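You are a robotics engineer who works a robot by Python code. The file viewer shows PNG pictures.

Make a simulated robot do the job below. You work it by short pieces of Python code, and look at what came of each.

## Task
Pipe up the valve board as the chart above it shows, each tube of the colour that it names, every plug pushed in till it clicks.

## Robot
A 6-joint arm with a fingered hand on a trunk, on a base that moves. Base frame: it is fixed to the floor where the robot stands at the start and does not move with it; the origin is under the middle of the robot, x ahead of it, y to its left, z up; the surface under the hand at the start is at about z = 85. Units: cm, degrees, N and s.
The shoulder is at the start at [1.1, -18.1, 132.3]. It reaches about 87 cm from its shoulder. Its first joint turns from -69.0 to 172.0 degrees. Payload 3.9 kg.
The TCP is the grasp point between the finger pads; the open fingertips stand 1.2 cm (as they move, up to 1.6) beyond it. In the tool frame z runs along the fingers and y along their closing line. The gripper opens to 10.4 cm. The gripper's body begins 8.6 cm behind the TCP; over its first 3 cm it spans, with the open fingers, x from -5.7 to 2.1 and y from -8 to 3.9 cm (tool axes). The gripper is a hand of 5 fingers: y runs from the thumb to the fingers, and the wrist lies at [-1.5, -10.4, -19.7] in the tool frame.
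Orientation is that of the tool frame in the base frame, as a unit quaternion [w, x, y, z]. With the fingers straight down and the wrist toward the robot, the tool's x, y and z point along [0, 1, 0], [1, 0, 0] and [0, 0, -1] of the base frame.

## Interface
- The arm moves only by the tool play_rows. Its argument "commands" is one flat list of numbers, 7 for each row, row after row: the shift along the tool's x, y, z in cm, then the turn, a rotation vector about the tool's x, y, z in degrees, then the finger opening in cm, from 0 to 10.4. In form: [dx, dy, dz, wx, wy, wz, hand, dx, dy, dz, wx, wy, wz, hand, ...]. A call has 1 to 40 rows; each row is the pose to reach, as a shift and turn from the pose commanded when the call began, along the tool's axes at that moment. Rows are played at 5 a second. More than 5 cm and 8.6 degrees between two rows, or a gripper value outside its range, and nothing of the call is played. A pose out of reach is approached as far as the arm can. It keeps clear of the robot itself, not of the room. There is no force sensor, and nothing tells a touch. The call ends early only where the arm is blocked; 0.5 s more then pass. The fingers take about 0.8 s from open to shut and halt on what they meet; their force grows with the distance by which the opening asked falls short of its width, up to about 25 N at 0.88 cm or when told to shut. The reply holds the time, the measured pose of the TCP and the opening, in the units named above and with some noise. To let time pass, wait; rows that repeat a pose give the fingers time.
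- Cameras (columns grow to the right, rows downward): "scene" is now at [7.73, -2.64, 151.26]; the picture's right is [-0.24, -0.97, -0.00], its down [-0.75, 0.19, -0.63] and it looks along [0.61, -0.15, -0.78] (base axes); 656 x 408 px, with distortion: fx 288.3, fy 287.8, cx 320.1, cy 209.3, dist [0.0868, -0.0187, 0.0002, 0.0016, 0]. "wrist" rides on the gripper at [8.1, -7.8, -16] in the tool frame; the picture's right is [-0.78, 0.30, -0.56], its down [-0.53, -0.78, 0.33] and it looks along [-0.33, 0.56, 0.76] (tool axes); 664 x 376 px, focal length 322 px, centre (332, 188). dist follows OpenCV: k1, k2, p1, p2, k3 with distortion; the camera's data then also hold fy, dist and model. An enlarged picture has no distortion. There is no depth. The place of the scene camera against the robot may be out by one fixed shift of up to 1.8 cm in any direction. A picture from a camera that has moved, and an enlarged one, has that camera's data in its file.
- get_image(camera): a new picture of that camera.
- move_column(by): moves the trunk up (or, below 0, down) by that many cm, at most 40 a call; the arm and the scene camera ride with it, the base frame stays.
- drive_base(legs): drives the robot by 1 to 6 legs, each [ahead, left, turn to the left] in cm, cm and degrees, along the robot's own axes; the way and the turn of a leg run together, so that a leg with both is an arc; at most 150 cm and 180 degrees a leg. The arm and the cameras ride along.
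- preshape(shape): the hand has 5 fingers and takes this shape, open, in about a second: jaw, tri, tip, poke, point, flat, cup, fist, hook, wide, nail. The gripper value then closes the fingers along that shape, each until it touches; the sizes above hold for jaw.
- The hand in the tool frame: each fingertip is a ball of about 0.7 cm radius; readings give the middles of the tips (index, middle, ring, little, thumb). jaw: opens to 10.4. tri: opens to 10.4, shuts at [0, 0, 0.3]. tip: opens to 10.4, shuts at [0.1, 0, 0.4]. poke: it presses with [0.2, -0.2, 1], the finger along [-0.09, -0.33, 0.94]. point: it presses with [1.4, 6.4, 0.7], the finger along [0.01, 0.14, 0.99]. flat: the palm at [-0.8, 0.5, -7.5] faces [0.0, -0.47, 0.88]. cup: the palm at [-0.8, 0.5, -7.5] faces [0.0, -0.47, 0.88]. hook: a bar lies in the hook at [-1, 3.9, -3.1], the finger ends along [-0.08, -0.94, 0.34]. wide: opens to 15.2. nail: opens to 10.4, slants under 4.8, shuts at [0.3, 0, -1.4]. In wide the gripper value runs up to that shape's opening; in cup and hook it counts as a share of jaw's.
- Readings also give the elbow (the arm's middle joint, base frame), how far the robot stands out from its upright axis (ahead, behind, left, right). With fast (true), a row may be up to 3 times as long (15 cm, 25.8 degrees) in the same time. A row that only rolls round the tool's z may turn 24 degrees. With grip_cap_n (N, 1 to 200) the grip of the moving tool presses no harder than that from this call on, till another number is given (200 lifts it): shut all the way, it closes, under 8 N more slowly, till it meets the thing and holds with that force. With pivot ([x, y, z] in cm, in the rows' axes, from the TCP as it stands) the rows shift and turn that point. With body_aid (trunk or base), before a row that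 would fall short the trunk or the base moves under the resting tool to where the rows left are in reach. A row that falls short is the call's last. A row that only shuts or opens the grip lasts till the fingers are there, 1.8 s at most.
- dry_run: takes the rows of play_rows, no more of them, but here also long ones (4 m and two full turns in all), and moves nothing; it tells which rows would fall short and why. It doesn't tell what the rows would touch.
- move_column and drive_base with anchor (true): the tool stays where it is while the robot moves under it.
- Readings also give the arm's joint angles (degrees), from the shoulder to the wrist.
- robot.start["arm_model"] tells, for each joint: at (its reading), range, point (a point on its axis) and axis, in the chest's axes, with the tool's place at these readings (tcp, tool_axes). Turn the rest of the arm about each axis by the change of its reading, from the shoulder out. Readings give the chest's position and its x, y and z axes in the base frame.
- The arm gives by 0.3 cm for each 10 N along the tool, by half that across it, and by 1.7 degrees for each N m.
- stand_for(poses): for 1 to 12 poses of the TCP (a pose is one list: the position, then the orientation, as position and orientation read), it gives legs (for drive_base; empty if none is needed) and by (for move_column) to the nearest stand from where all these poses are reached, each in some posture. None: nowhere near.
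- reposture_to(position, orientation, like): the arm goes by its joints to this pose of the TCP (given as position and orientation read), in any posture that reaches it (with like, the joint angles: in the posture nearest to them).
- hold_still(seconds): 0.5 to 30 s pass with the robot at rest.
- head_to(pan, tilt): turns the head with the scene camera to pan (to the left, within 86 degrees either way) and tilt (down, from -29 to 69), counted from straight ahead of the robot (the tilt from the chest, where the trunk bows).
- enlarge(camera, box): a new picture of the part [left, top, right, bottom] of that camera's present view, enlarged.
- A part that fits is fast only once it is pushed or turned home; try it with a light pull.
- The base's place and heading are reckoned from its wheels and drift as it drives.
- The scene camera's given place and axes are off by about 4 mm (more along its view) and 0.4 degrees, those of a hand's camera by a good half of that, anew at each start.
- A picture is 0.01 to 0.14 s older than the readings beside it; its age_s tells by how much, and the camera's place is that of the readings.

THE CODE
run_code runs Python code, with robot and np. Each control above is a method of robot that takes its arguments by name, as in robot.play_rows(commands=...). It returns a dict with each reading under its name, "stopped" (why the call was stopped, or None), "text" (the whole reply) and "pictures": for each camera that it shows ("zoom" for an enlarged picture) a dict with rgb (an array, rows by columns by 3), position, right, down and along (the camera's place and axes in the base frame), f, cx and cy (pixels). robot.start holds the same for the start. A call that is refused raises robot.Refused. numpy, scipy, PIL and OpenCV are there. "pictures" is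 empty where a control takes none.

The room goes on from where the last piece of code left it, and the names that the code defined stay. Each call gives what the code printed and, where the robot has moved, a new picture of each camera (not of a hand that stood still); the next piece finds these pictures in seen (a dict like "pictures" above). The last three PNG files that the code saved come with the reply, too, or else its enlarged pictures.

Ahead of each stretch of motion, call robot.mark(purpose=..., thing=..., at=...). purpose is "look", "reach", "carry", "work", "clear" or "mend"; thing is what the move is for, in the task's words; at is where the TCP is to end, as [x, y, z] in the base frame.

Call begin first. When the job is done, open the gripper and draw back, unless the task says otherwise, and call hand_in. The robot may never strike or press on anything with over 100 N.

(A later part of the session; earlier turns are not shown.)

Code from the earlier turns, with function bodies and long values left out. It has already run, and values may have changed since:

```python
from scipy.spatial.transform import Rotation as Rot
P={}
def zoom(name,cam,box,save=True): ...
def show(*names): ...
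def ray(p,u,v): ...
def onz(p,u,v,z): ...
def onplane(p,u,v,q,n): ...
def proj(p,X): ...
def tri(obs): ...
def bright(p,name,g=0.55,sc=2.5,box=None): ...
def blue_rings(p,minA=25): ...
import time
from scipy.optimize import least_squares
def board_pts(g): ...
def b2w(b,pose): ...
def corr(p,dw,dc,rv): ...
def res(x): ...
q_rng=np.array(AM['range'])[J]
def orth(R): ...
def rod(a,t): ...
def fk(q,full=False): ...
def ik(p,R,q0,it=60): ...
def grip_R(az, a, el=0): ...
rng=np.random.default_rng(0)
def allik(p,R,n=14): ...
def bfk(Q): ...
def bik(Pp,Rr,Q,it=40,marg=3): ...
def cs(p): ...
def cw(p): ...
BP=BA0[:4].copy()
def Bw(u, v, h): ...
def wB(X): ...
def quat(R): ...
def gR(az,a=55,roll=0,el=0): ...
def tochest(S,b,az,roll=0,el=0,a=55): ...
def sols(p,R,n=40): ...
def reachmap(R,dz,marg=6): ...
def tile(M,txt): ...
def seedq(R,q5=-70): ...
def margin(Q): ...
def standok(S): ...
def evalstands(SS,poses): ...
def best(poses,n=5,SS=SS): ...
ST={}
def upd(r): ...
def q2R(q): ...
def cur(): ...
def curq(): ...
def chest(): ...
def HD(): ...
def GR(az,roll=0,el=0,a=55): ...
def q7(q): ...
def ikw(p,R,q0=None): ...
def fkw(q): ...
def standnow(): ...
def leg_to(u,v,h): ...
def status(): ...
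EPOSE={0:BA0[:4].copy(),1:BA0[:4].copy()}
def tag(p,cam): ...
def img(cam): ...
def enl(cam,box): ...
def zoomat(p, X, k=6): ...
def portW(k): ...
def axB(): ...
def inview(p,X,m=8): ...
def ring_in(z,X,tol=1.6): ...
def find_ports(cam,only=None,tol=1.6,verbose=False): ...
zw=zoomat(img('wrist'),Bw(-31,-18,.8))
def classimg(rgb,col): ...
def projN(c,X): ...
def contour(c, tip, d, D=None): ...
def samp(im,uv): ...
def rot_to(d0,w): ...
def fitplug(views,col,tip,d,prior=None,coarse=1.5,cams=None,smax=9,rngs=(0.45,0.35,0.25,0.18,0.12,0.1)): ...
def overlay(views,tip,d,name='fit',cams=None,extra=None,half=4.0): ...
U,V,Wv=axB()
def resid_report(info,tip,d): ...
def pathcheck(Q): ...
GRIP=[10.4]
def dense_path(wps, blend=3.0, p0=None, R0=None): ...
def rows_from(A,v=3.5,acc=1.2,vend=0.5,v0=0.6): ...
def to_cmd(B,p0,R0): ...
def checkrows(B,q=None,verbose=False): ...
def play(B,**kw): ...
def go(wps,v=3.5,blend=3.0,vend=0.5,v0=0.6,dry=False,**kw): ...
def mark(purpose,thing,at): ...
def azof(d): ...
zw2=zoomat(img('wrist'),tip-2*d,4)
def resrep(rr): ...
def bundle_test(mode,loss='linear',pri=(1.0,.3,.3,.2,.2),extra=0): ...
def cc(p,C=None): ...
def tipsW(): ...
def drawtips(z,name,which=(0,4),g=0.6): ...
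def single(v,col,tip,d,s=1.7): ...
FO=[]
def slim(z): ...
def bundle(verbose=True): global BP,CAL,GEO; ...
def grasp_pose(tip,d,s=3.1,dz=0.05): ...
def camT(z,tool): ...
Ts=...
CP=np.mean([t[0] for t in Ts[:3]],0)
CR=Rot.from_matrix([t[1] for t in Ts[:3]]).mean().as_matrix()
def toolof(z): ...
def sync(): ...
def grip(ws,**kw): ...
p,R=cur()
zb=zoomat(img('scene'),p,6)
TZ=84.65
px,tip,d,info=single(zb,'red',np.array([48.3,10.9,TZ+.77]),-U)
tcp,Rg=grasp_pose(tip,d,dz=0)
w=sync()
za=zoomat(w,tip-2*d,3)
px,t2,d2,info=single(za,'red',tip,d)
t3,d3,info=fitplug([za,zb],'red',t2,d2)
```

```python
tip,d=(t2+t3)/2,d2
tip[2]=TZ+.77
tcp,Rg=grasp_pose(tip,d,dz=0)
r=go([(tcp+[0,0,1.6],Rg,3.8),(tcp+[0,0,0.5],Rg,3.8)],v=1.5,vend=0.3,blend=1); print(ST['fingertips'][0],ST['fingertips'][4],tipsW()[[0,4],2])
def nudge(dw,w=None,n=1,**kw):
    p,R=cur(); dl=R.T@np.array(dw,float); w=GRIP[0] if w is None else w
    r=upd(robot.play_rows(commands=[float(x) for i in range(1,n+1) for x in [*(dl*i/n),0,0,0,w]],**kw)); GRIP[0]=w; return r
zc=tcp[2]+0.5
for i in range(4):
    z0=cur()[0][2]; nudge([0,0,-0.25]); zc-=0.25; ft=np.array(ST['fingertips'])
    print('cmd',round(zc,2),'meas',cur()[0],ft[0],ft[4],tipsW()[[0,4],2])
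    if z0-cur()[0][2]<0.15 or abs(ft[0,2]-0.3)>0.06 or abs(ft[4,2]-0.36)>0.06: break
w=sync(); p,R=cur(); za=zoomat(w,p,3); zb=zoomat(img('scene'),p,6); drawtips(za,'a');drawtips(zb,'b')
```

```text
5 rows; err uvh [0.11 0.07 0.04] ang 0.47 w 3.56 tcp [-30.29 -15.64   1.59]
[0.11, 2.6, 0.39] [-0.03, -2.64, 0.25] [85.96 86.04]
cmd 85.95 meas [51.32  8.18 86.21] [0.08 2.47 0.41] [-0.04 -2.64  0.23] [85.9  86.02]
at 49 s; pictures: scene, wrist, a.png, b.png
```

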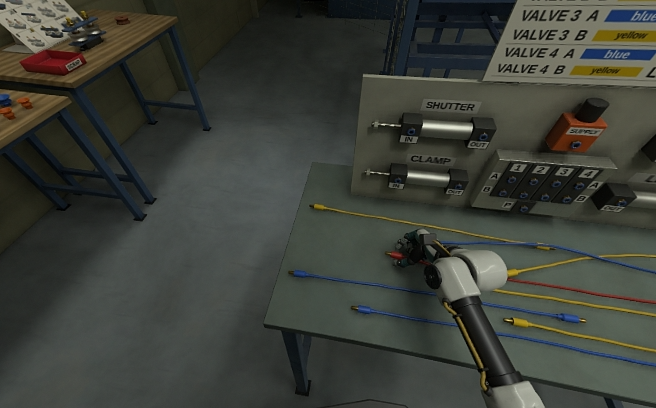

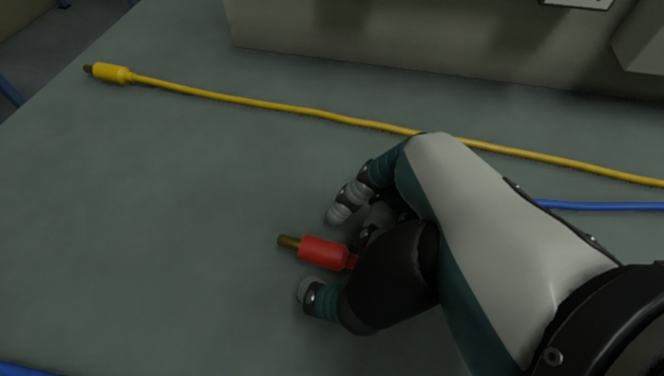

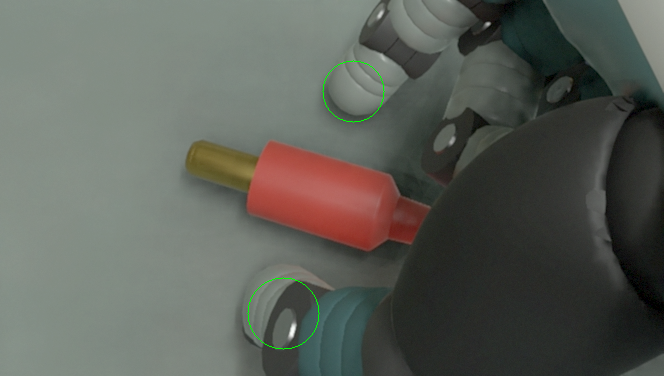

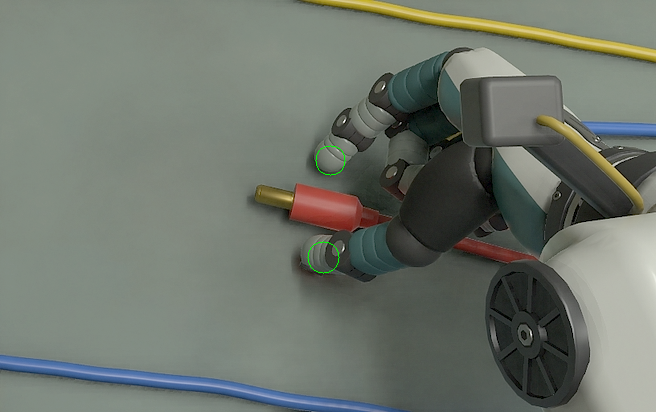

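```python
TZ=85.15
nudge([0,0,0.3],w=2.8); print(cur()[0],ST['grip_width'],ST['fingertips'])
r=grip([0],grip_cap_n=5); print(cur()[0],ST['grip_width'],ST['fingertips'],ST['clock'])
w=sync(); p,R=cur(); za=zoomat(w,p,3); zb=zoomat(img('scene'),p,6); drawtips(za,'a');drawtips(zb,'b')
```

```text
[51.33  8.16 86.24] 2.39 [[0.3, 0.99, 0.08], [-0.84, -0.41, -5.1], [-2.54, -0.63, -5.93], [-3.51, -0.86, -6.46], [0.11, -1.29, 0.16]]
[51.35  8.17 86.28] 1.75 [[0.1, 1.49, 0.4], [-0.77, -0.45, -5.03], [-2.48, -0.7, -5.85], [-3.51, -0.8, -6.41], [0.05, -1.5, 0.26]] 50.1
at 50 s; pictures: scene, wrist, a.png, b.png
```

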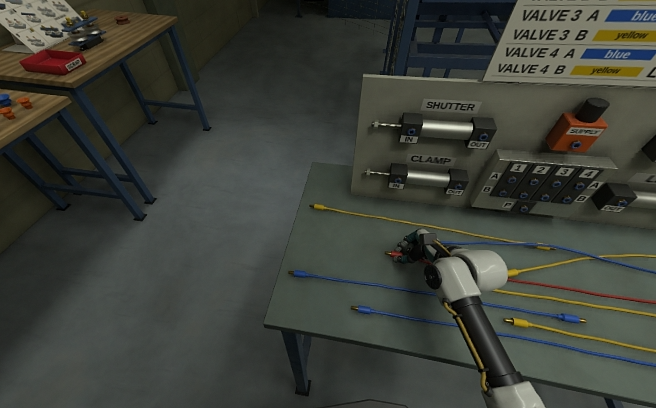

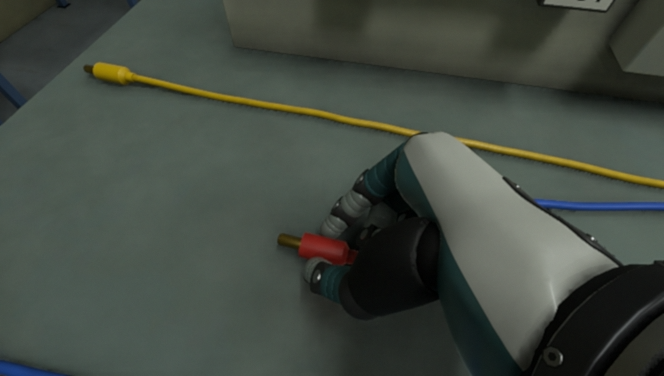

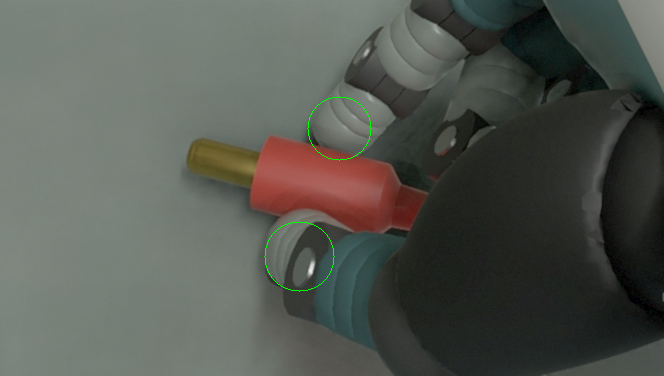

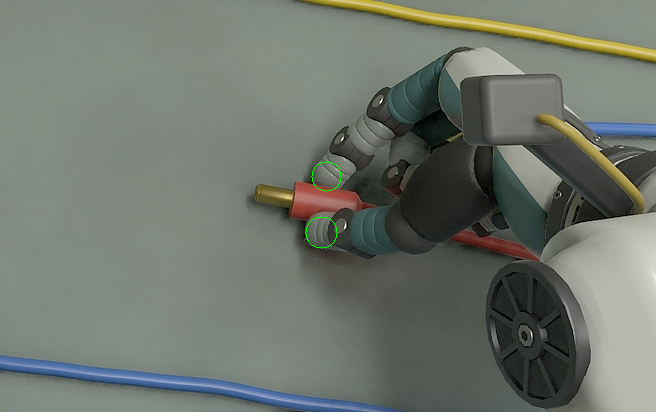

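```python
mark('carry','red tube plug',portW('P'))
nudge([0,0,3.2],n=4); print(cur()[0],ST['grip_width'],ST['fingertips'])
def inhand(col,guess=None,scene=True,name='fit',k=3.5):
    w=sync(); p,R=cur()
    t0,d0=guess if guess is not None else (np.array([0.05,0,0.33])+3.1*np.array([.819,0,.574]),np.array([.819,0,.574]))
    tip,d=p+R@t0,R@d0; vs=[zoomat(w,tip-1.7*d,k)]
    if scene:
        s=img('scene')
        if inview(s,tip): vs.append(zoomat(s,tip-1.7*d,6))
    def prior(t,dd):
        tl=R.T@(t-p); dl=R.T@dd; c=np.array([0.05,0,0.33]); e=tl-c; e=e-(e@dl)*dl
        return [e[1]/0.08,dl[1]/0.08,(e@np.cross(dl,[0,1,0]))/0.25]
    tip,d,info=fitplug(vs,col,tip,d,prior=prior,coarse=1.0); overlay(vs,tip,d,name)
    tl,dl=R.T@(tip-p),R.T@d; e=tl-[0.05,0,0.33]; s=e@dl
    print('in hand tip',tl,'a',round(np.degrees(np.arctan2(dl[0],dl[2])),1),'yaw',round(np.degrees(np.arcsin(dl[1])),1),'s',round(s,2),'off',e-s*dl,info['n'],info['med'])
    return tl,dl
H=inhand('red')
```

```text
[51.36  8.21 89.59] 0.84 [[0.15, 1.2, 0.39], [-0.87, -0.3, -5.6], [-2.46, -0.65, -6.27], [-3.61, -0.68, -6.81], [-0.03, -1.3, 0.27]]
in hand tip [ 2.4  -0.01  2.03] a 55.2 yaw -0.7 s 2.9 off [-0.03  0.03  0.04] [(63, 86), (68, 89)] 0.015
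at 52 s; pictures: scene, wrist, fit.png
```

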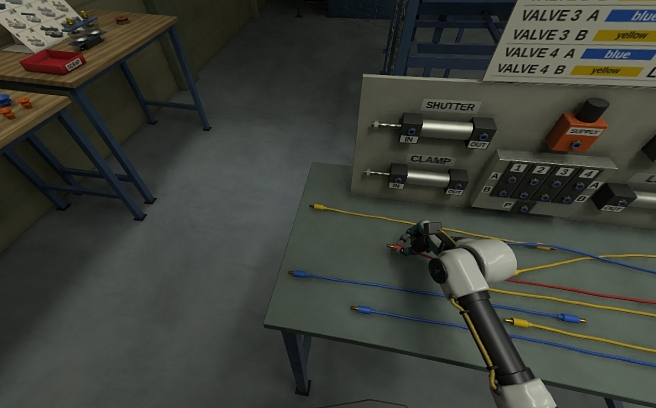

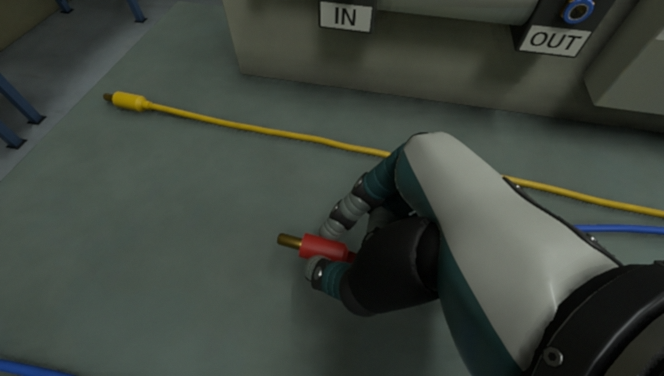

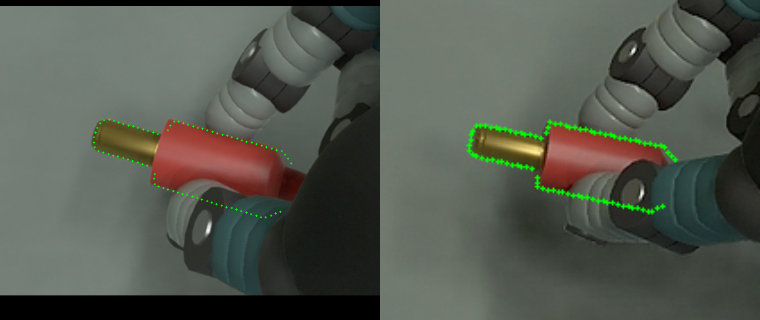

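```python
def plug_pose(H,tipW,az=0,roll=0,el=0):
    # tool pose that puts the held plug's tip at tipW, pointing along az/el
    tl,dl=H; Rn=GR(az,roll,el); dn=np.array([np.sin(np.radians(55)),0,np.cos(np.radians(55))])
    ax=np.cross(dl,dn); s=np.linalg.norm(ax); R=Rn@(Rot.from_rotvec(ax/s*np.arcsin(min(1,s))).as_matrix() if s>1e-9 else np.eye(3))
    return tipW-R@tl,R
def PB(k): return wB(portW(k))
def plan_apex(p_end,R_end,foot,h=58,top=5):
    q0=curq(); p0,R0=cur(); qe,_=ikw(p_end,R_end); c,C=chest(); cand=[]
    for az in range(20,131,15):
        for el in (0,20,40,60):
            for ro in (-30,0,30):
                R=GR(az,ro,el); d=R@np.array([.819,0,.574]); back=9*np.cos(np.radians(el))
                p=Bw(foot[0],foot[1],h+6*np.sin(np.radians(el)))+np.r_[d[:2]/np.linalg.norm(d[:2])*back,0]; cand.append((p,R,az,el,ro))
    Q,e=bik(np.array([C.T@(x[0]-c) for x in cand]),np.array([C.T@x[1] for x in cand]),np.tile((q0+qe)/2,(len(cand),1)),it=40,marg=0)
    m=np.where(e<0.1,margin(Q),-50); m=np.minimum(m,130-Q[:,2]); cost=np.linalg.norm(Q-q0,axis=1)+np.linalg.norm(Q-qe,axis=1)+8*np.clip(15-m,0,None)
    out=[]
    for i in np.argsort(cost)[:top]: print(cand[i][2:],wB(cand[i][0]).round(0),Q[i].round(0),round(m[i]),round(cost[i])); out.append((cand[i][0],cand[i][1],Q[i]))
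    return out
U,V,Wv=axB()
pe,Re=plug_pose(H,portW('P')-5*V); print(PB('P'),ikw(pe,Re),curq())
for foot in [(-42,-19),(-48,-19)]:
    ap=plan_apex(pe,Re,foot); print()
```

```text
[0.  0.  7.3] (array([  6.6 ,  34.44,  83.86, -12.33, -74.49, 123.25]), np.float64(0.0030232058260720833)) [ -3.1  22.1 108.   28.7 -54.9  41.6]
(95, 60, 30) [-46. -19.  63.] [ 58.  28. 111.  91. -78.  98.] 19 229
(125, 60, 0) [-46. -22.  63.] [ 55.  31. 112. 100. -70.  82.] 18 234
(125, 40, 0) [-48. -23.  62.] [ 64.  23. 111.  90. -92.  78.] 19 235
(110, 40, 0) [-48. -21.  62.] [ 62.  18. 120.  71. -95.  86.] 10 251
(110, 60, 30) [-46. -21.  63.] [ 63.  26.  99. 107. -85.  88.] 30 254

(95, 60, 30) [-52. -19.  63.] [ 60.  13. 110.  78. -84.  99.] 20 216
(125, 60, 0) [-52. -22.  63.] [ 57.  16. 112.  86. -76.  83.] 18 217
(110, 40, 0) [-54. -21.  62.] [  64.    2.  117.   56. -102.   82.] 13 223
(125, 40, 0) [-54. -23.  62.] [ 66.   9. 110.  77. -97.  77.] 18 225
(80, 60, 30) [-52. -18.  63.] [ 57.   7. 119.  57. -87. 105.] 11 229
at 52 s; pictures: none, as the robot has not moved
```

```python
ap=plan_apex(pe,Re,(-46,-19),top=3); qa=ap[0][2]; qe,_=ikw(pe,Re); q0,_=ikw(*cur(),curq())
pathcheck([q0*(1-s)+qa*s for s in np.linspace(0,1,9)]); print(); pathcheck([qa*(1-s)+qe*s for s in np.linspace(0,1,9)])
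print(q0,curq())
```

```text
(95, 60, 30) [-50. -19.  63.] [ 59.  18. 111.  83. -82.  99.] 19 220
(125, 60, 0) [-50. -22.  63.] [ 56.  21. 112.  90. -74.  83.] 18 222
(125, 40, 0) [-52. -23.  62.] [ 65.  14. 110.  81. -96.  77.] 19 228
[ -3  23 108  29 -54  41] tcp [-31. -16.   4.] minh 3.5 maxv -9.1 elbow [-13. -58.  16.]
[  5  22 108  36 -58  49] tcp [-35. -12.  11.] minh 9.7 maxv -5.8 elbow [-15. -54.  17.]
[ 12  21 108  43 -61  56] tcp [-38. -10.  18.] minh 15.2 maxv -3.4 elbow [-16. -50.  18.]
[ 20  21 109  49 -65  63] tcp [-42.  -8.  25.] minh 21.4 maxv -2.1 elbow [-18. -46.  19.]
[ 28  20 109  56 -68  70] tcp [-45.  -8.  33.] minh 28.2 maxv -2.0 elbow [-19. -43.  21.]
[ 36  20 110  63 -72  77] tcp [-47.  -9.  41.] minh 35.4 maxv -2.8 elbow [-21. -40.  23.]
[ 44  19 110  69 -75  85] tcp [-49. -12.  49.] minh 42.6 maxv -4.3 elbow [-22. -37.  26.]
[ 51  18 110  76 -78  92] tcp [-50. -15.  57.] minh 49.5 maxv -6.9 elbow [-23. -34.  30.]
[ 59  18 111  83 -82  99] tcp [-50. -19.  63.] minh 55.9 maxv -10.7 elbow [-24. -32.  33.]

[ 59  18 111  83 -82  99] tcp [-50. -19.  63.] minh 55.9 maxv -10.7 elbow [-24. -32.  33.]
[ 53  20 107  71 -81 102] tcp [-48. -11.  56.] minh 48.1 maxv -3.9 elbow [-22. -34.  30.]
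[ 46  22 104  59 -80 105] tcp [-44.  -5.  47.] minh 39.6 maxv 0.6 elbow [-20. -36.  28.]
[ 39  24 101  47 -79 108] tcp [-38.  -1.  38.] minh 31.2 maxv 4.0 elbow [-19. -38.  26.]
[ 33  26  97  35 -78 111] tcp [-31.   1.  29.] minh 23.5 maxv 4.9 elbow [-17. -41.  24.]
[ 26  28  94  23 -77 114] tcp [-23.   1.  21.] minh 17.0 maxv 3.5 elbow [-15. -43.  22.]
[ 20  30  91  11 -76 117] tcp [-15.  -1.  15.] minh 11.6 maxv 0.4 elbow [-13. -46.  21.]
[ 13  32  87   0 -75 120] tcp [-7. -4. 10.] minh 8.6 maxv -3.6 elbow [-11. -49.  20.]
[  7  34  84 -12 -74 123] tcp [-0. -8.  8.] minh 6.7 maxv -7.5 elbow [ -9. -51.  20.]
[ -3.25  22.55 107.76  29.46 -54.41  41.48] [ -3.1  22.1 108.   28.7 -54.9  41.6]
at 52 s; pictures: none, as the robot has not moved
```

```python
from scipy.interpolate import CubicSpline
DN=np.array([np.sin(np.radians(55)),0,np.cos(np.radians(55))])
BULK=np.array([[0,0,0.3,1.0],[2.5,0,2.1,.5],[0,3.5,-8,2.5],[-4.3,2,-5,1.5],[-2,-3,-9,3.5],[8.6,-8.6,-17.2,3.3],[-1.5,-10.4,-19.7,8.0]])
def wBn(X):
    th=BP[3]; d=X-[BP[0],BP[1],TZ]; return np.stack([d[...,0]*np.sin(th)-d[...,1]*np.cos(th),d[...,0]*np.cos(th)+d[...,1]*np.sin(th),d[...,2]],-1)
def traj(vias,end=None,N=16,vmax=-6.5,sig=1.5,elmax=70,verbose=True,start=None,orient=None):
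    c,C=chest(); p0,R0=start or cur(); q0,e0=ikw(p0,R0,curq())
    pts=[p0]+[np.array(v,float) for v in vias]+([end[0]] if end else [])
    A=dense_path([(p,) for p in pts[1:]],blend=8,p0=p0,R0=R0)[:,:3]; S=np.r_[0,np.cumsum(np.linalg.norm(np.diff(A,axis=0),axis=1))]
    ref=np.stack([np.interp(np.linspace(0,S[-1],N+1),S,A[:,i]) for i in range(3)],1)
    if end:
        qe,e=ikw(*end); assert e<0.1,('end unreachable',e,qe)
    else: qe=q0
    nfree=N-1 if end else N; U,V,Wv=axB()
    def full(x): return np.vstack([q0,x.reshape(-1,6)]+([qe] if end else []))
    def f(x):
        Q=full(x); p,R,jp,_=bfk(Q); p=c+p@C.T; R=C@R
        hp=wBn(p[:,None]+np.einsum('nij,kj->nki',R,BULK[:,:3])); d=R@DN
        el=np.degrees(np.arcsin(d[:,2])); az=np.degrees(np.arctan2(-(d@U),d@V)); ro=np.degrees(np.arcsin(-R[:,2,1]))
        lim=np.minimum(Q-q_rng[:,0],q_rng[:,1]-Q); lim[:,2]=np.minimum(Q[:,2]-12,138-Q[:,2]); lim[:,4]=np.minimum(lim[:,4],-Q[:,4]-8)
        eb=wBn(c+jp[:,2]@C.T); wr=wBn(c+jp[:,4]@C.T); cl=[np.hypot(np.clip(-39-(eb*(1-s)+wr*s)[:,1],0,None),np.clip((eb*(1-s)+wr*s)[:,2],0,None)) for s in (0,.3,.6)]
        r=[((p-ref)/sig).ravel(),(np.diff(Q,axis=0)/8).ravel(),(np.diff(Q,2,axis=0)/2.5).ravel(),np.clip(14-lim,0,None).ravel()/1.5,
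           np.clip(hp[...,1]+BULK[:,3]-vmax,0,None)[1:-1].ravel()/0.5,np.clip(np.minimum(3,hp[0,:,2]-BULK[:,3])-(hp[...,2]-BULK[:,3]),0,None).ravel()/0.3,
           np.clip(el-elmax,0,None)/3,np.clip(-5-el,0,None)/3,np.clip(abs(ro)-30,0,None)/4,np.clip(10-np.array(cl),0,None).ravel()/0.5]
        if orient and not end: r.append(np.degrees(Rot.from_matrix(orient[0].T@R[-1]).as_rotvec())/orient[1])
        return np.concatenate(r)
    x0=np.array([q0+(qe-q0)*s for s in np.linspace(0,1,N+1)[1:nfree+1]]).ravel()
    s=least_squares(f,x0,max_nfev=40); Q=full(s.x)
    Qd=CubicSpline(np.arange(N+1),Q,bc_type='natural')(np.linspace(0,N,N*40+1)); p,R,_,_=bfk(Qd); p=c+p@C.T; R=C@R
    qs=Rot.from_matrix(R).as_quat()
    for i in range(1,len(qs)):
        if qs[i]@qs[i-1]<0: qs[i]*=-1
    if verbose:
        for i in range(0,len(p),80):
            d=R[i]@DN; hp=wBn(p[i]+BULK[:,:3]@R[i].T)
            print(wB(p[i]).round(0),'az',round(azof(d)),'el',round(np.degrees(np.arcsin(d[2]))),'roll',round(np.degrees(np.arcsin(-R[i][2,1]))),Qd[i].round(0),'maxv',(hp[:,1]+BULK[:,3]).max().round(1))
    return np.c_[p,qs,np.full(len(p),GRIP[0])]
pe,Re=plug_pose(H,portW('P')-7*V+[0,0,1])
A=traj([Bw(-40,-18,25),Bw(-50,-20,64),Bw(-36,-20,44),Bw(-12,-17,17)],(pe,Re),N=26)
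B=rows_from(A,v=3.5); print(len(B),checkrows(B))
```

```text
[-31. -16.   4.] az 84 el 0 roll 0 [ -3.  23. 108.  29. -54.  41.] maxv -10.0
[-35. -16.  14.] az 95 el 4 roll 4 [  5.  26. 116.  42. -71.  42.] maxv -9.4
[-39. -18.  23.] az 106 el 6 roll 2 [ 17.  27. 122.  53. -85.  42.] maxv -10.0
[-42. -18.  33.] az 115 el 6 roll -4 [ 30.  24. 124.  60. -95.  42.] maxv -10.7
[-45. -18.  43.] az 119 el 5 roll -13 [  44.   19.  124.   59. -100.   43.] maxv -11.5
[-48. -18.  54.] az 118 el 7 roll -26 [  55.    9.  124.   49. -101.   43.] maxv -12.8
[-49. -17.  60.] az 108 el 13 roll -33 [  61.   -2.  125.   29. -101.   42.] maxv -13.1
[-44. -14.  54.] az 84 el 14 roll -25 [  54.   -8.  126.    1. -102.   41.] maxv -11.4
[-35. -13.  44.] az 55 el 7 roll -14 [  43.  -10.  126.  -27. -102.   44.] maxv -10.4
[-28. -16.  35.] az 31 el 0 roll -10 [  32.  -10.  125.  -46. -102.   54.] maxv -12.2
[-22. -18.  28.] az 16 el -4 roll -11 [  20.   -3.  123.  -51. -101.   70.] maxv -14.0
[-15. -17.  21.] az 8 el -6 roll -14 [  9.  10. 116. -45. -98.  88.] maxv -13.3
[ -8. -14.  14.] az 5 el -5 roll -12 [  3.  24. 105. -30. -90. 107.] maxv -10.2
[ -0. -10.   9.] az -1 el 0 roll 0 [  2.  37.  91. -10. -78. 125.] maxv -6.4
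43 {'margin': 12.5, 'maxstep': 9.9, 'arm_clear': 19.1, 'q': array([  2.,  37.,  91., -10., -78., 125.])}
at 52 s; pictures: none, as the robot has not moved
```

```python
A=traj([Bw(-41,-18,25),Bw(-52,-21,60)],None,N=14,sig=1.0,verbose=False)
B=rows_from(A,v=3.5); print(len(B),checkrows(B))
r=play(B,grip_cap_n=12); status()
H=inhand('red',H)
```

```text
20 {'margin': 19.8, 'maxstep': 5.1, 'arm_clear': 19.0, 'q': array([ 48.,  16., 118.,  81., -64.,  51.])}
20 rows; err uvh [ 0.09 -0.13 -0.12] ang 0.33 w 0.91 tcp [-51.67 -21.29  59.75]
t 56.8 tcp B [-51.67 -21.29  59.75] q [ 48.1  14.3 118.5  79.5 -64.5  51. ] w 0.91 stand [-41.4  -69.32  17.93 132.19]
in hand tip [2.59 0.13 1.9 ] a 60.6 yaw 2.4 s 2.98 off [-0.06  0.    0.11] [(67, 88)] 0.012
at 57 s; pictures: scene, wrist, fit.png
```

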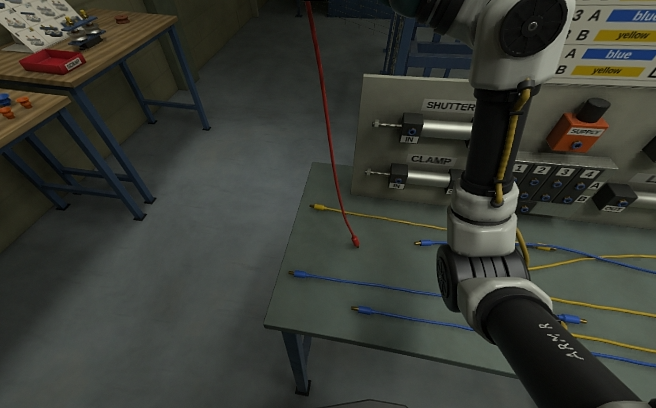

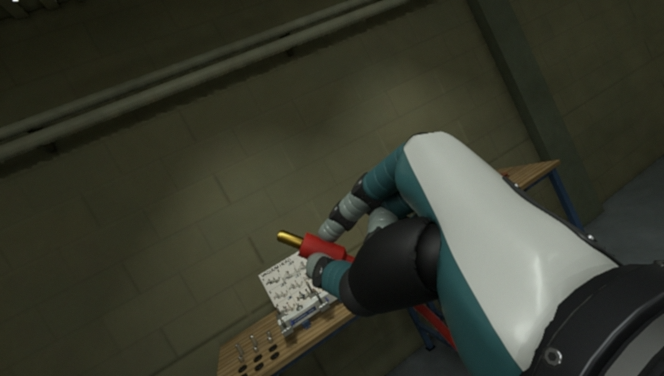

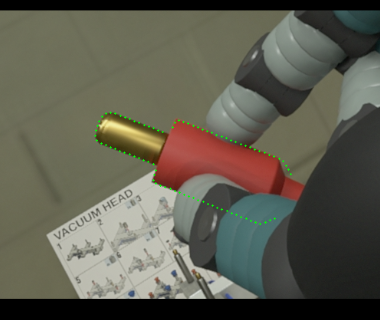

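```python
s=img('scene'); z=enl('scene',[300,190,420,270]); bright(z,'a',g=0.7,sc=1)
print(wB(onz(cc(s),358,247,TZ)), wB(cur()[0]), azof(cur()[1]@DN), np.degrees(np.arcsin((cur()[1]@DN)[2])))
for uv in [(308,0),(322,90),(334,170),(343,213),(353,236),(358,247)]:
    print(uv,[wB(onplane(cc(s),*uv,Bw(0,v,0),V)).round(1) for v in (-15,-18)])
```

```text
[-40.65 -14.17   0.  ] [-51.86 -21.4   59.87] 147.42432537361265 40.693302567166896
(308, 0) [array([-52.2, -15. ,  54.6]), array([-51.6, -18. ,  55.3])]
(322, 90) [array([-50.4, -15. ,  43.2]), array([-49.9, -18. ,  44.7])]
(334, 170) [array([-47.9, -15. ,  26.9]), array([-47.6, -18. ,  29.5])]
(343, 213) [array([-45.4, -15. ,  14.1]), array([-45.2, -18. ,  17.5])]
(353, 236) [array([-42.4, -15. ,   5.7]), array([-42.4, -18. ,   9.7])]
(358, 247) [array([-40.7, -15. ,   1.2]), array([-40.8, -18. ,   5.5])]
at 59 s; pictures: a.png
```

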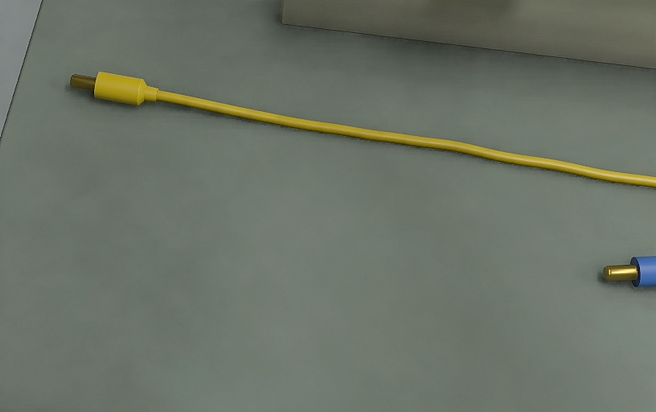

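```python
T=[]
for i in range(6):
    s=img('scene'); T.append(s['rgb'][:330,240:440]); 
bright(np.hstack(T),'a',g=0.7,sc=1.2)
```

```text
at 59 s; pictures: a.png
```

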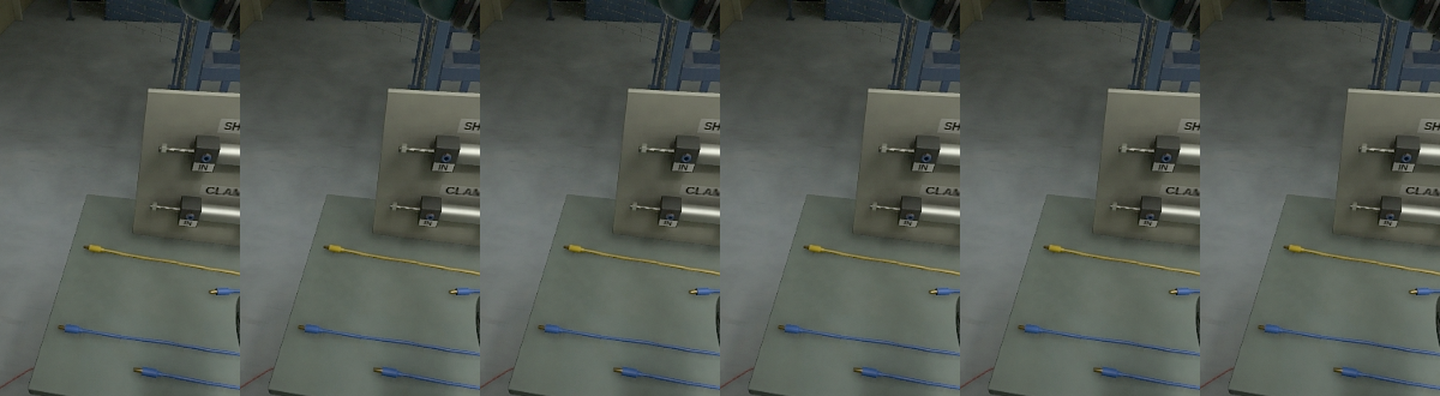

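```python
s=img('scene'); w=img('wrist'); bright(s,'a',g=0.7,sc=1.6); bright(w,'b',g=0.7,sc=1)
z=enl('scene',[60,230,340,408]); bright(z,'c',g=0.7,sc=1.3)
```

```text
at 59 s; pictures: a.png, b.png, c.png
```

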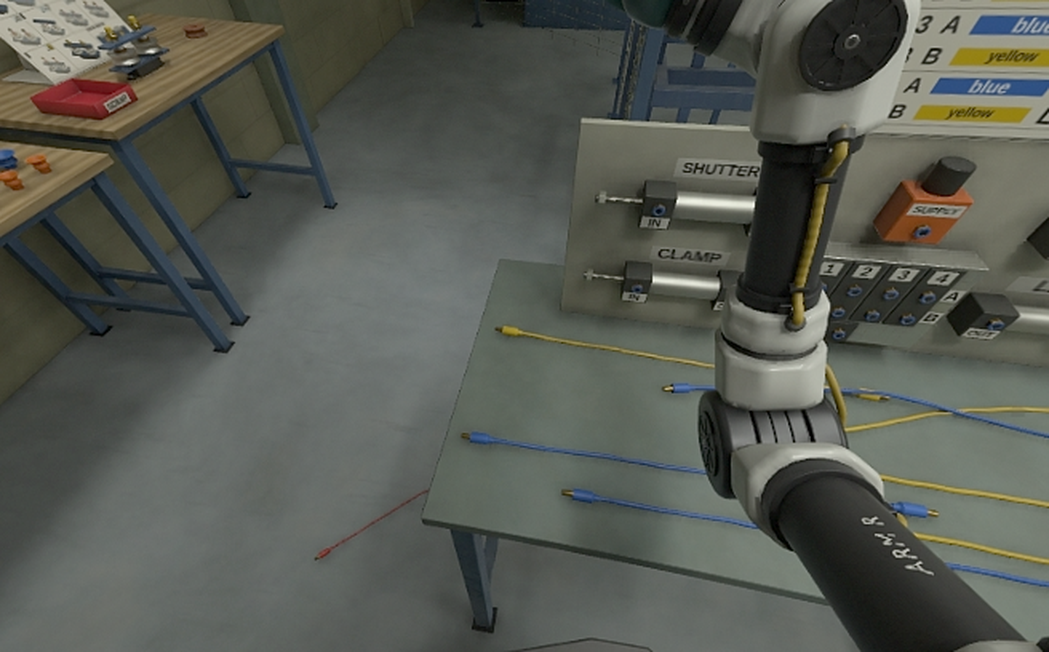

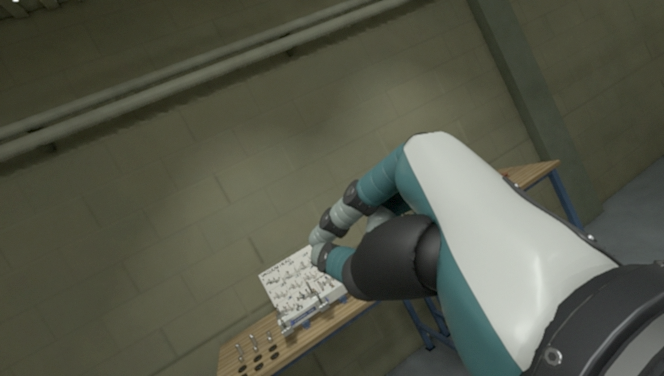

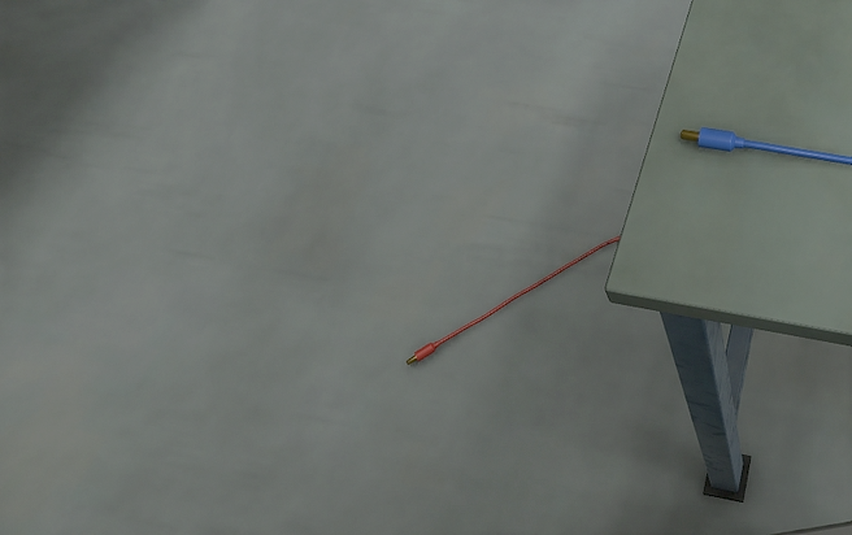

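```python
RT=onz(cc(s),198,349,0.8); RT2=onz(cc(s),267,307,0.4); print(RT,wB(RT),wB(RT2))
w_=np.array([-1.5,-10.4,-19.7]); 
for zz in (1,3,5,8,12,16):
    res_=[]
    for yaw in (0,60,120,180,240,300):
        for tilt in (0,28,37):
            R=Rot.from_euler('z',yaw,degrees=True).as_matrix()@np.array([[0,1,0],[1,0,0],[0,0,-1.]])@Rot.from_euler('x',tilt,degrees=True).as_matrix()
            r=robot.stand_for(poses=[[float(RT[0]),float(RT[1]),float(zz)]+[float(x) for x in quat(R)]])
            if r and r.get('legs') is not None: res_.append((yaw,tilt,r['legs'],r['by']))
    print(zz,res_[:4], (R@w_).round(1), r['text'] if r else r)
    if res_: break
```

```text
[23.67 82.16  0.8 ] [-108.56  -26.41  -84.35] [-82.45  -1.58 -84.75]
1 [] [ 0.5 -3.8 22. ] legs: None
by: None
3 [] [ 0.5 -3.8 22. ] legs: None
by: None
5 [(0, 28, [[30.0, 37.5, 0.0], [0.0, 0.0, 90.0]], -40.0), (0, 37, [[30.0, 45.0, 0.0], [0.0, 0.0, 60.0]], -40.0), (60, 28, [[30.0, 60.0, 0.0], [0.0, 0.0, 30.0]], -40.0), (60, 37, [[52.5, 82.5, 0.0], [0.0, 0.0, -15.0]], -40.0)] [ 0.5 -3.8 22. ] legs: [[90.0, 60.0, 0.0], [0.0, 0.0, -90.0]]
by: -40.0
at 59 s; pictures: scene, wrist
```

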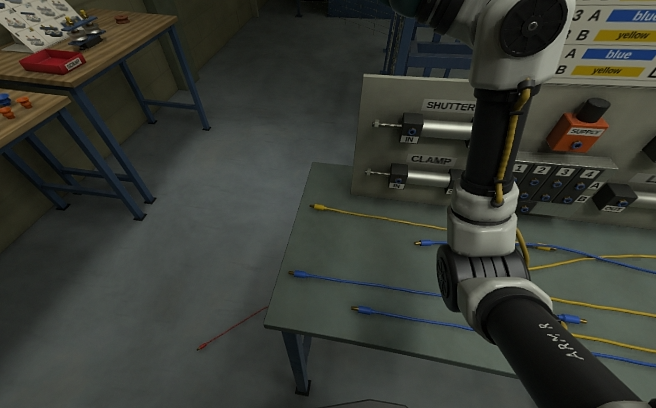

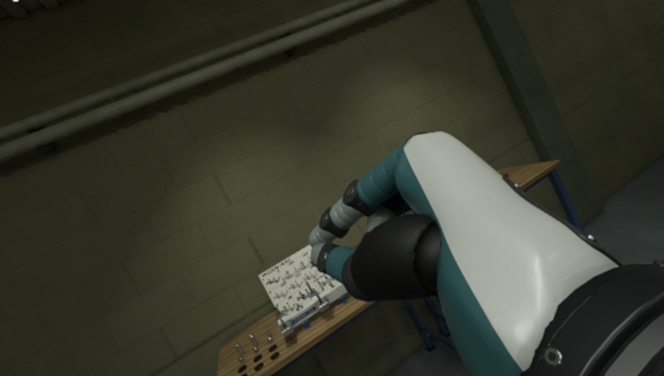

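```python
from scipy.optimize import minimize
for rad in (31,33,36,40):
    bestr=None
    for k in range(12):
        q0=rng.uniform(q_rng[:,0],q_rng[:,1]); q0[:3]=[rng.uniform(-10,20),rng.uniform(0,25),20]
        cons=[dict(type='ineq',fun=lambda q: np.hypot(fk(q)[0][0]-3,fk(q)[0][1])-rad)]
        r=minimize(lambda q: fk(q)[0][2],q0,bounds=q_rng,constraints=cons,method='SLSQP',options=dict(maxiter=200,ftol=1e-7))
        if bestr is None or r.fun<bestr.fun: bestr=r
    p,R=fk(bestr.x); print(rad,p,bestr.x.round(0),'z axis',R[:,2],'y axis',R[:,1])
for zz in (4,3,2):
    res_=[]
    for yaw in range(0,360,30):
        for tilt in (20,28,36):
            R=Rot.from_euler('z',yaw,degrees=True).as_matrix()@np.array([[0,1,0],[1,0,0],[0,0,-1.]])@Rot.from_euler('x',tilt,degrees=True).as_matrix()
            r=robot.stand_for(poses=[[float(RT[0]),float(RT[1]),float(zz)]+[float(x) for x in quat(R)]])
            if r and r.get('legs') is not None: res_.append((yaw,tilt,r['legs'],r['by']))
    print(zz,len(res_),res_[:5])
    if not res_: break
```

```text
31 [  4.78 -30.95 -85.96] [  -5.    9.   19.   90.    0. -113.] z axis [-0.34 -0.37 -0.87] y axis [ 0.86  0.25 -0.44]
33 [  4.9  -32.95 -85.63] [  -5.   10.   19.   90.    0. -113.] z axis [-0.33 -0.39 -0.86] y axis [ 0.86  0.24 -0.45]
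36 [  5.07 -35.94 -85.04] [  -5.   12.   19.   90.    0. -113.] z axis [-0.33 -0.42 -0.84] y axis [ 0.86  0.23 -0.45]
40 [  5.3  -39.93 -84.09] [  -4.   15.   19.   90.    0. -113.] z axis [-0.33 -0.46 -0.82] y axis [ 0.86  0.21 -0.46]
4 0 []
at 59 s; pictures: scene, wrist
```

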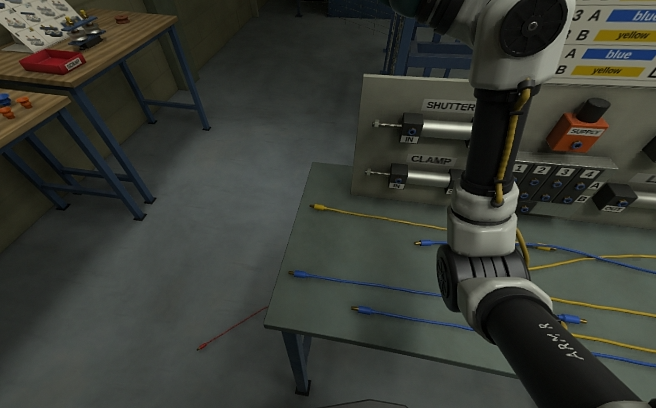

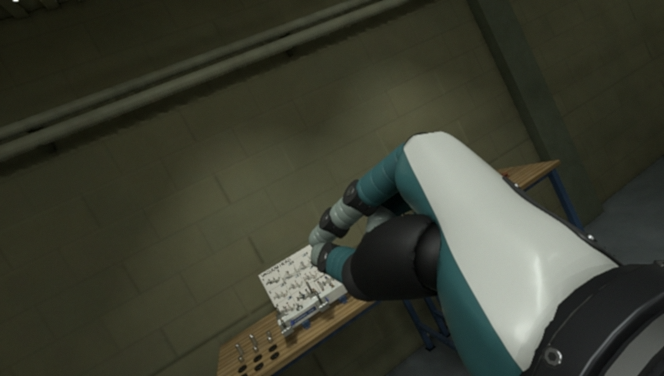

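```python
def dry_to(p,R):
    p0,R0=cur(); row=np.r_[R0.T@(p-p0),np.degrees(Rot.from_matrix(R0.T@R).as_rotvec()),2.0]
    return robot.dry_run(commands=[float(x) for x in row])
x,y,h=ST['robot x, y, heading']; Rh=Rot.from_euler('z',h,degrees=True).as_matrix()
for zz in (6,4,2.5,1):
    for yaw,tilt in ((0,28),(-60,28),(-90,15)):
        R=Rh@Rot.from_euler('z',yaw,degrees=True).as_matrix()@np.array([[0,1,0],[1,0,0],[0,0,-1.]])@Rot.from_euler('x',tilt,degrees=True).as_matrix()
        r=dry_to(np.array([x,y,0])+Rh@np.array([21,-26,zz]),R); print(zz,yaw,tilt,r['text'][-420:].replace('\n',' | '))
```

```text
6 0 28 would fall short: row 1 (row 1: the arm is stretched; short by 52.3 cm and 36.0 degrees; the last pose is in reach with the trunk moved by -40.0 cm; with body_aid the robot looks for a place from which the rows are in reach) | fingertips at the last pose, as now bent (base frame): [[28.0, -4.7, 5.5], [30.5, -4.9, 11.0], [31.4, -6.2, 11.9], [32.1, -7.0, 12.3], [27.7, -5.5, 6.0]]
6 -60 28 would fall short: row 1 (row 1: the arm is stretched; short by 49.5 cm and 40.0 degrees; the last pose is in reach with the trunk moved by -40.0 cm; with body_aid the robot looks for a place from which the rows are in reach) | fingertips at the last pose, as now bent (base frame): [[28.5, -4.9, 5.5], [29.6, -7.1, 11.0], [28.9, -8.5, 11.9], [28.6, -9.6, 12.3], [27.7, -5.0, 6.0]]
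6 -90 15 would fall short: row 1 (row 1: the arm would meet the robot's body; short by 60.4 cm and 57.0 degrees; no clear posture reaches the last pose from here; with body_aid the robot looks for a place from which the rows are in reach) | fingertips at the last pose, as now bent (base frame): [[28.7, -5.2, 5.6], [27.9, -6.6, 11.4], [26.4, -7.3, 12.2], [25.6, -8.0, 12.7], [27.9, -4.9, 5.9]]
4 0 28 would fall short: row 1 (row 1: the arm is stretched; short by 54.6 cm and 38.0 degrees; the last pose is in reach with the trunk moved by -40.0 cm; with body_aid the robot looks for a place from which the rows are in reach) | fingertips at the last pose, as now bent (base frame): [[28.0, -4.8, 3.5], [30.5, -4.9, 9.0], [31.4, -6.2, 9.8], [32.1, -7.0, 10.3], [27.7, -5.5, 4.0]]
4 -60 28 would fall short: row 1 (row 1: the arm is stretched; short by 51.9 cm and 42.0 degrees; the last pose is in reach with the trunk moved by -40.0 cm; with body_aid the robot looks for a place from which the rows are in reach) | fingertips at the last pose, as now bent (base frame): [[28.5, -4.9, 3.5], [29.6, -7.1, 9.0], [28.9, -8.5, 9.9], [28.6, -9.6, 10.3], [27.7, -5.0, 4.0]]
4 -90 15 would fall short: row 1 (row 1: the arm would meet the robot's body; short by 61.6 cm and 57.0 degrees; no clear posture reaches the last pose from here; with body_aid the robot looks for a place from which the rows are in reach) | fingertips at the last pose, as now bent (base frame): [[28.7, -5.3, 3.5], [27.9, -6.6, 9.4], [26.4, -7.3, 10.2], [25.6, -8.0, 10.7], [27.9, -4.9, 3.8]]
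2.5 0 28 would fall short: row 1 (row 1: the arm is stretched; short by 56.4 cm and 39.0 degrees; no clear posture reaches the last pose from here; with body_aid the robot looks for a place from which the rows are in reach) | fingertips at the last pose, as now bent (base frame): [[28.0, -4.8, 2.0], [30.5, -4.9, 7.5], [31.4, -6.2, 8.4], [32.1, -7.1, 8.8], [27.7, -5.5, 2.5]]
2.5 -60 28 would fall short: row 1 (row 1: the arm is stretched; short by 53.7 cm and 43.0 degrees; the last pose is in reach with the trunk moved by -40.0 cm; with body_aid the robot looks for a place from which the rows are in reach) | fingertips at the last pose, as now bent (base frame): [[28.5, -4.9, 2.0], [29.6, -7.1, 7.5], [28.9, -8.5, 8.4], [28.6, -9.6, 8.8], [27.7, -5.0, 2.5]]
2.5 -90 15 would fall short: row 1 (row 1: the arm would meet the robot's body; short by 62.4 cm and 57.0 degrees; no clear posture reaches the last pose from here; with body_aid the robot looks for a place from which the rows are in reach) | fingertips at the last pose, as now bent (base frame): [[28.7, -5.3, 2.1], [27.9, -6.6, 7.9], [26.4, -7.3, 8.7], [25.6, -8.0, 9.2], [27.9, -4.9, 2.4]]
1 0 28 would fall short: row 1 (row 1: the arm is stretched; short by 58.2 cm and 39.0 degrees; no clear posture reaches the last pose from here; with body_aid the robot looks for a place from which the rows are in reach) | fingertips at the last pose, as now bent (base frame): [[28.0, -4.8, 0.5], [30.5, -4.9, 6.0], [31.4, -6.2, 6.9], [32.1, -7.1, 7.3], [27.7, -5.5, 1.0]]
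1 -60 28 would fall short: row 1 (row 1: the arm is stretched; short by 55.4 cm and 44.0 degrees; no clear posture reaches the last pose from here; with body_aid the robot looks for a place from which the rows are in reach) | fingertips at the last pose, as now bent (base frame): [[28.5, -4.9, 0.5], [29.6, -7.1, 6.0], [28.9, -8.5, 6.9], [28.6, -9.6, 7.3], [27.7, -5.0, 1.0]]
1 -90 15 would fall short: row 1 (row 1: the arm would meet the robot's body; short by 62.8 cm and 57.0 degrees; no clear posture reaches the last pose from here; with body_aid the robot looks for a place from which the rows are in reach) | fingertips at the last pose, as now bent (base frame): [[28.7, -5.3, 0.6], [27.9, -6.6, 6.4], [26.4, -7.3, 7.2], [25.6, -8.0, 7.7], [27.9, -4.9, 0.9]]
at 59 s; pictures: scene, wrist
```

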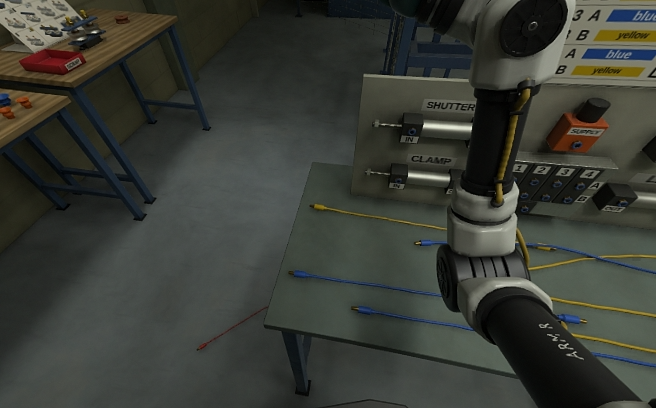

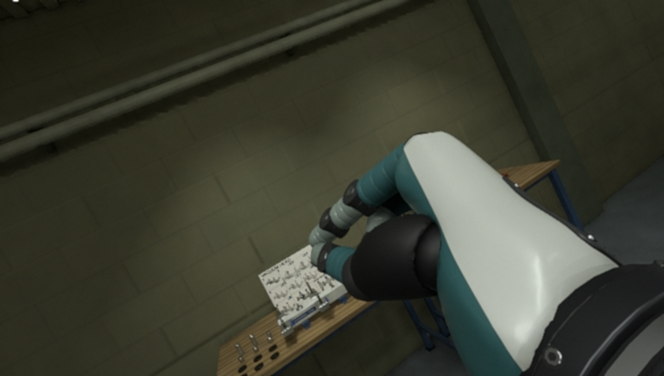

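```python
def floorR(yaw,tilt,pitch=0): return Rot.from_euler('z',yaw,degrees=True).as_matrix()@np.array([[0,1,0],[1,0,0],[0,0,-1.]])@Rot.from_euler('x',tilt,degrees=True).as_matrix()@Rot.from_euler('y',pitch,degrees=True).as_matrix()
def ok_floor(xr,yr,zz,yaw,tilt):
    r=dry_to(np.array([x,y,0])+Rh@np.array([xr,yr,zz]),Rh@floorR(yaw,tilt)); return 'in reach with the trunk' in r['text']
t0=time.time()
for xr,yr,yaw in [(21,-26,-60),(26,-26,-60),(28,-20,-30),(32,-20,0),(24,-30,-45),(18,-32,-60),(32,-24,-30),(36,-18,0),(30,-14,30)]:
    out=[]
    for tilt in (10,22):
        lo=None
        for zz in (4.5,3.5,2.5,1.5,0.5):
            if ok_floor(xr,yr,zz,yaw,tilt): lo=zz
            else: break
        out.append(lo)
    print(xr,yr,yaw,out)
print(time.time()-t0)
for uv in [(138,219),(151,201),(207,130),(303,394)]: print(uv,wB(onz(cc(s),*uv,0)))
```

```text
21 -26 -60 [None, None]
26 -26 -60 [None, None]
28 -20 -30 [None, None]
32 -20 0 [None, 4.5]
24 -30 -45 [4.5, 4.5]
18 -32 -60 [None, 3.5]
32 -24 -30 [2.5, None]
36 -18 0 [None, None]
30 -14 30 [None, None]
23.001988410949707
(138, 219) [-184.47   43.09  -85.15]
(151, 201) [-185.37   59.62  -85.15]
(207, 130) [-185.03  149.78  -85.15]
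(303, 394) [-55.4  -35.62 -85.15]
at 59 s; pictures: scene, wrist
```

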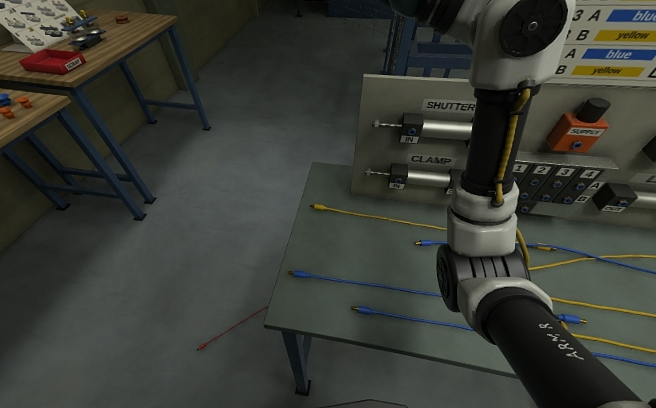

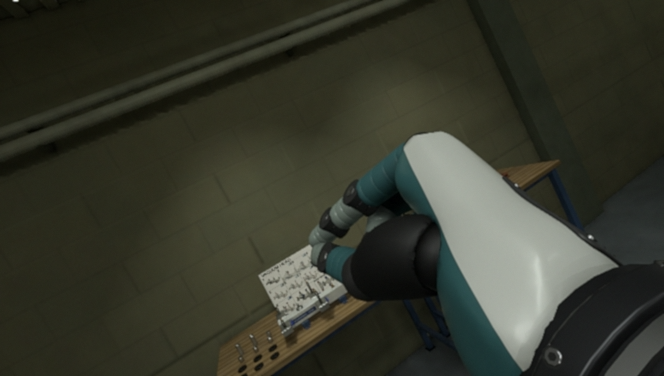

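```python
mark('mend','red tube on the floor',RT)
lg=leg_to(-97,-63,46); print(lg)
r=upd(robot.drive_base(legs=[lg])); status(); EP=2; EPOSE[2]=BP.copy()
r=upd(robot.head_to(pan=-35,tilt=60))
s=img('scene'); bright(s,'a',g=0.65,sc=1.8)
```

```text
[35.14805057746476, 44.26250354868751, 28.065554114600488]
t 62.7 tcp B [-128.09  -24.96   59.71] q [ 48.1  14.2 118.4  79.5 -64.6  50.9] w 0.01 stand [-95.94 -62.61  46.13 132.23]
at 64 s; pictures: scene, wrist, a.png
```

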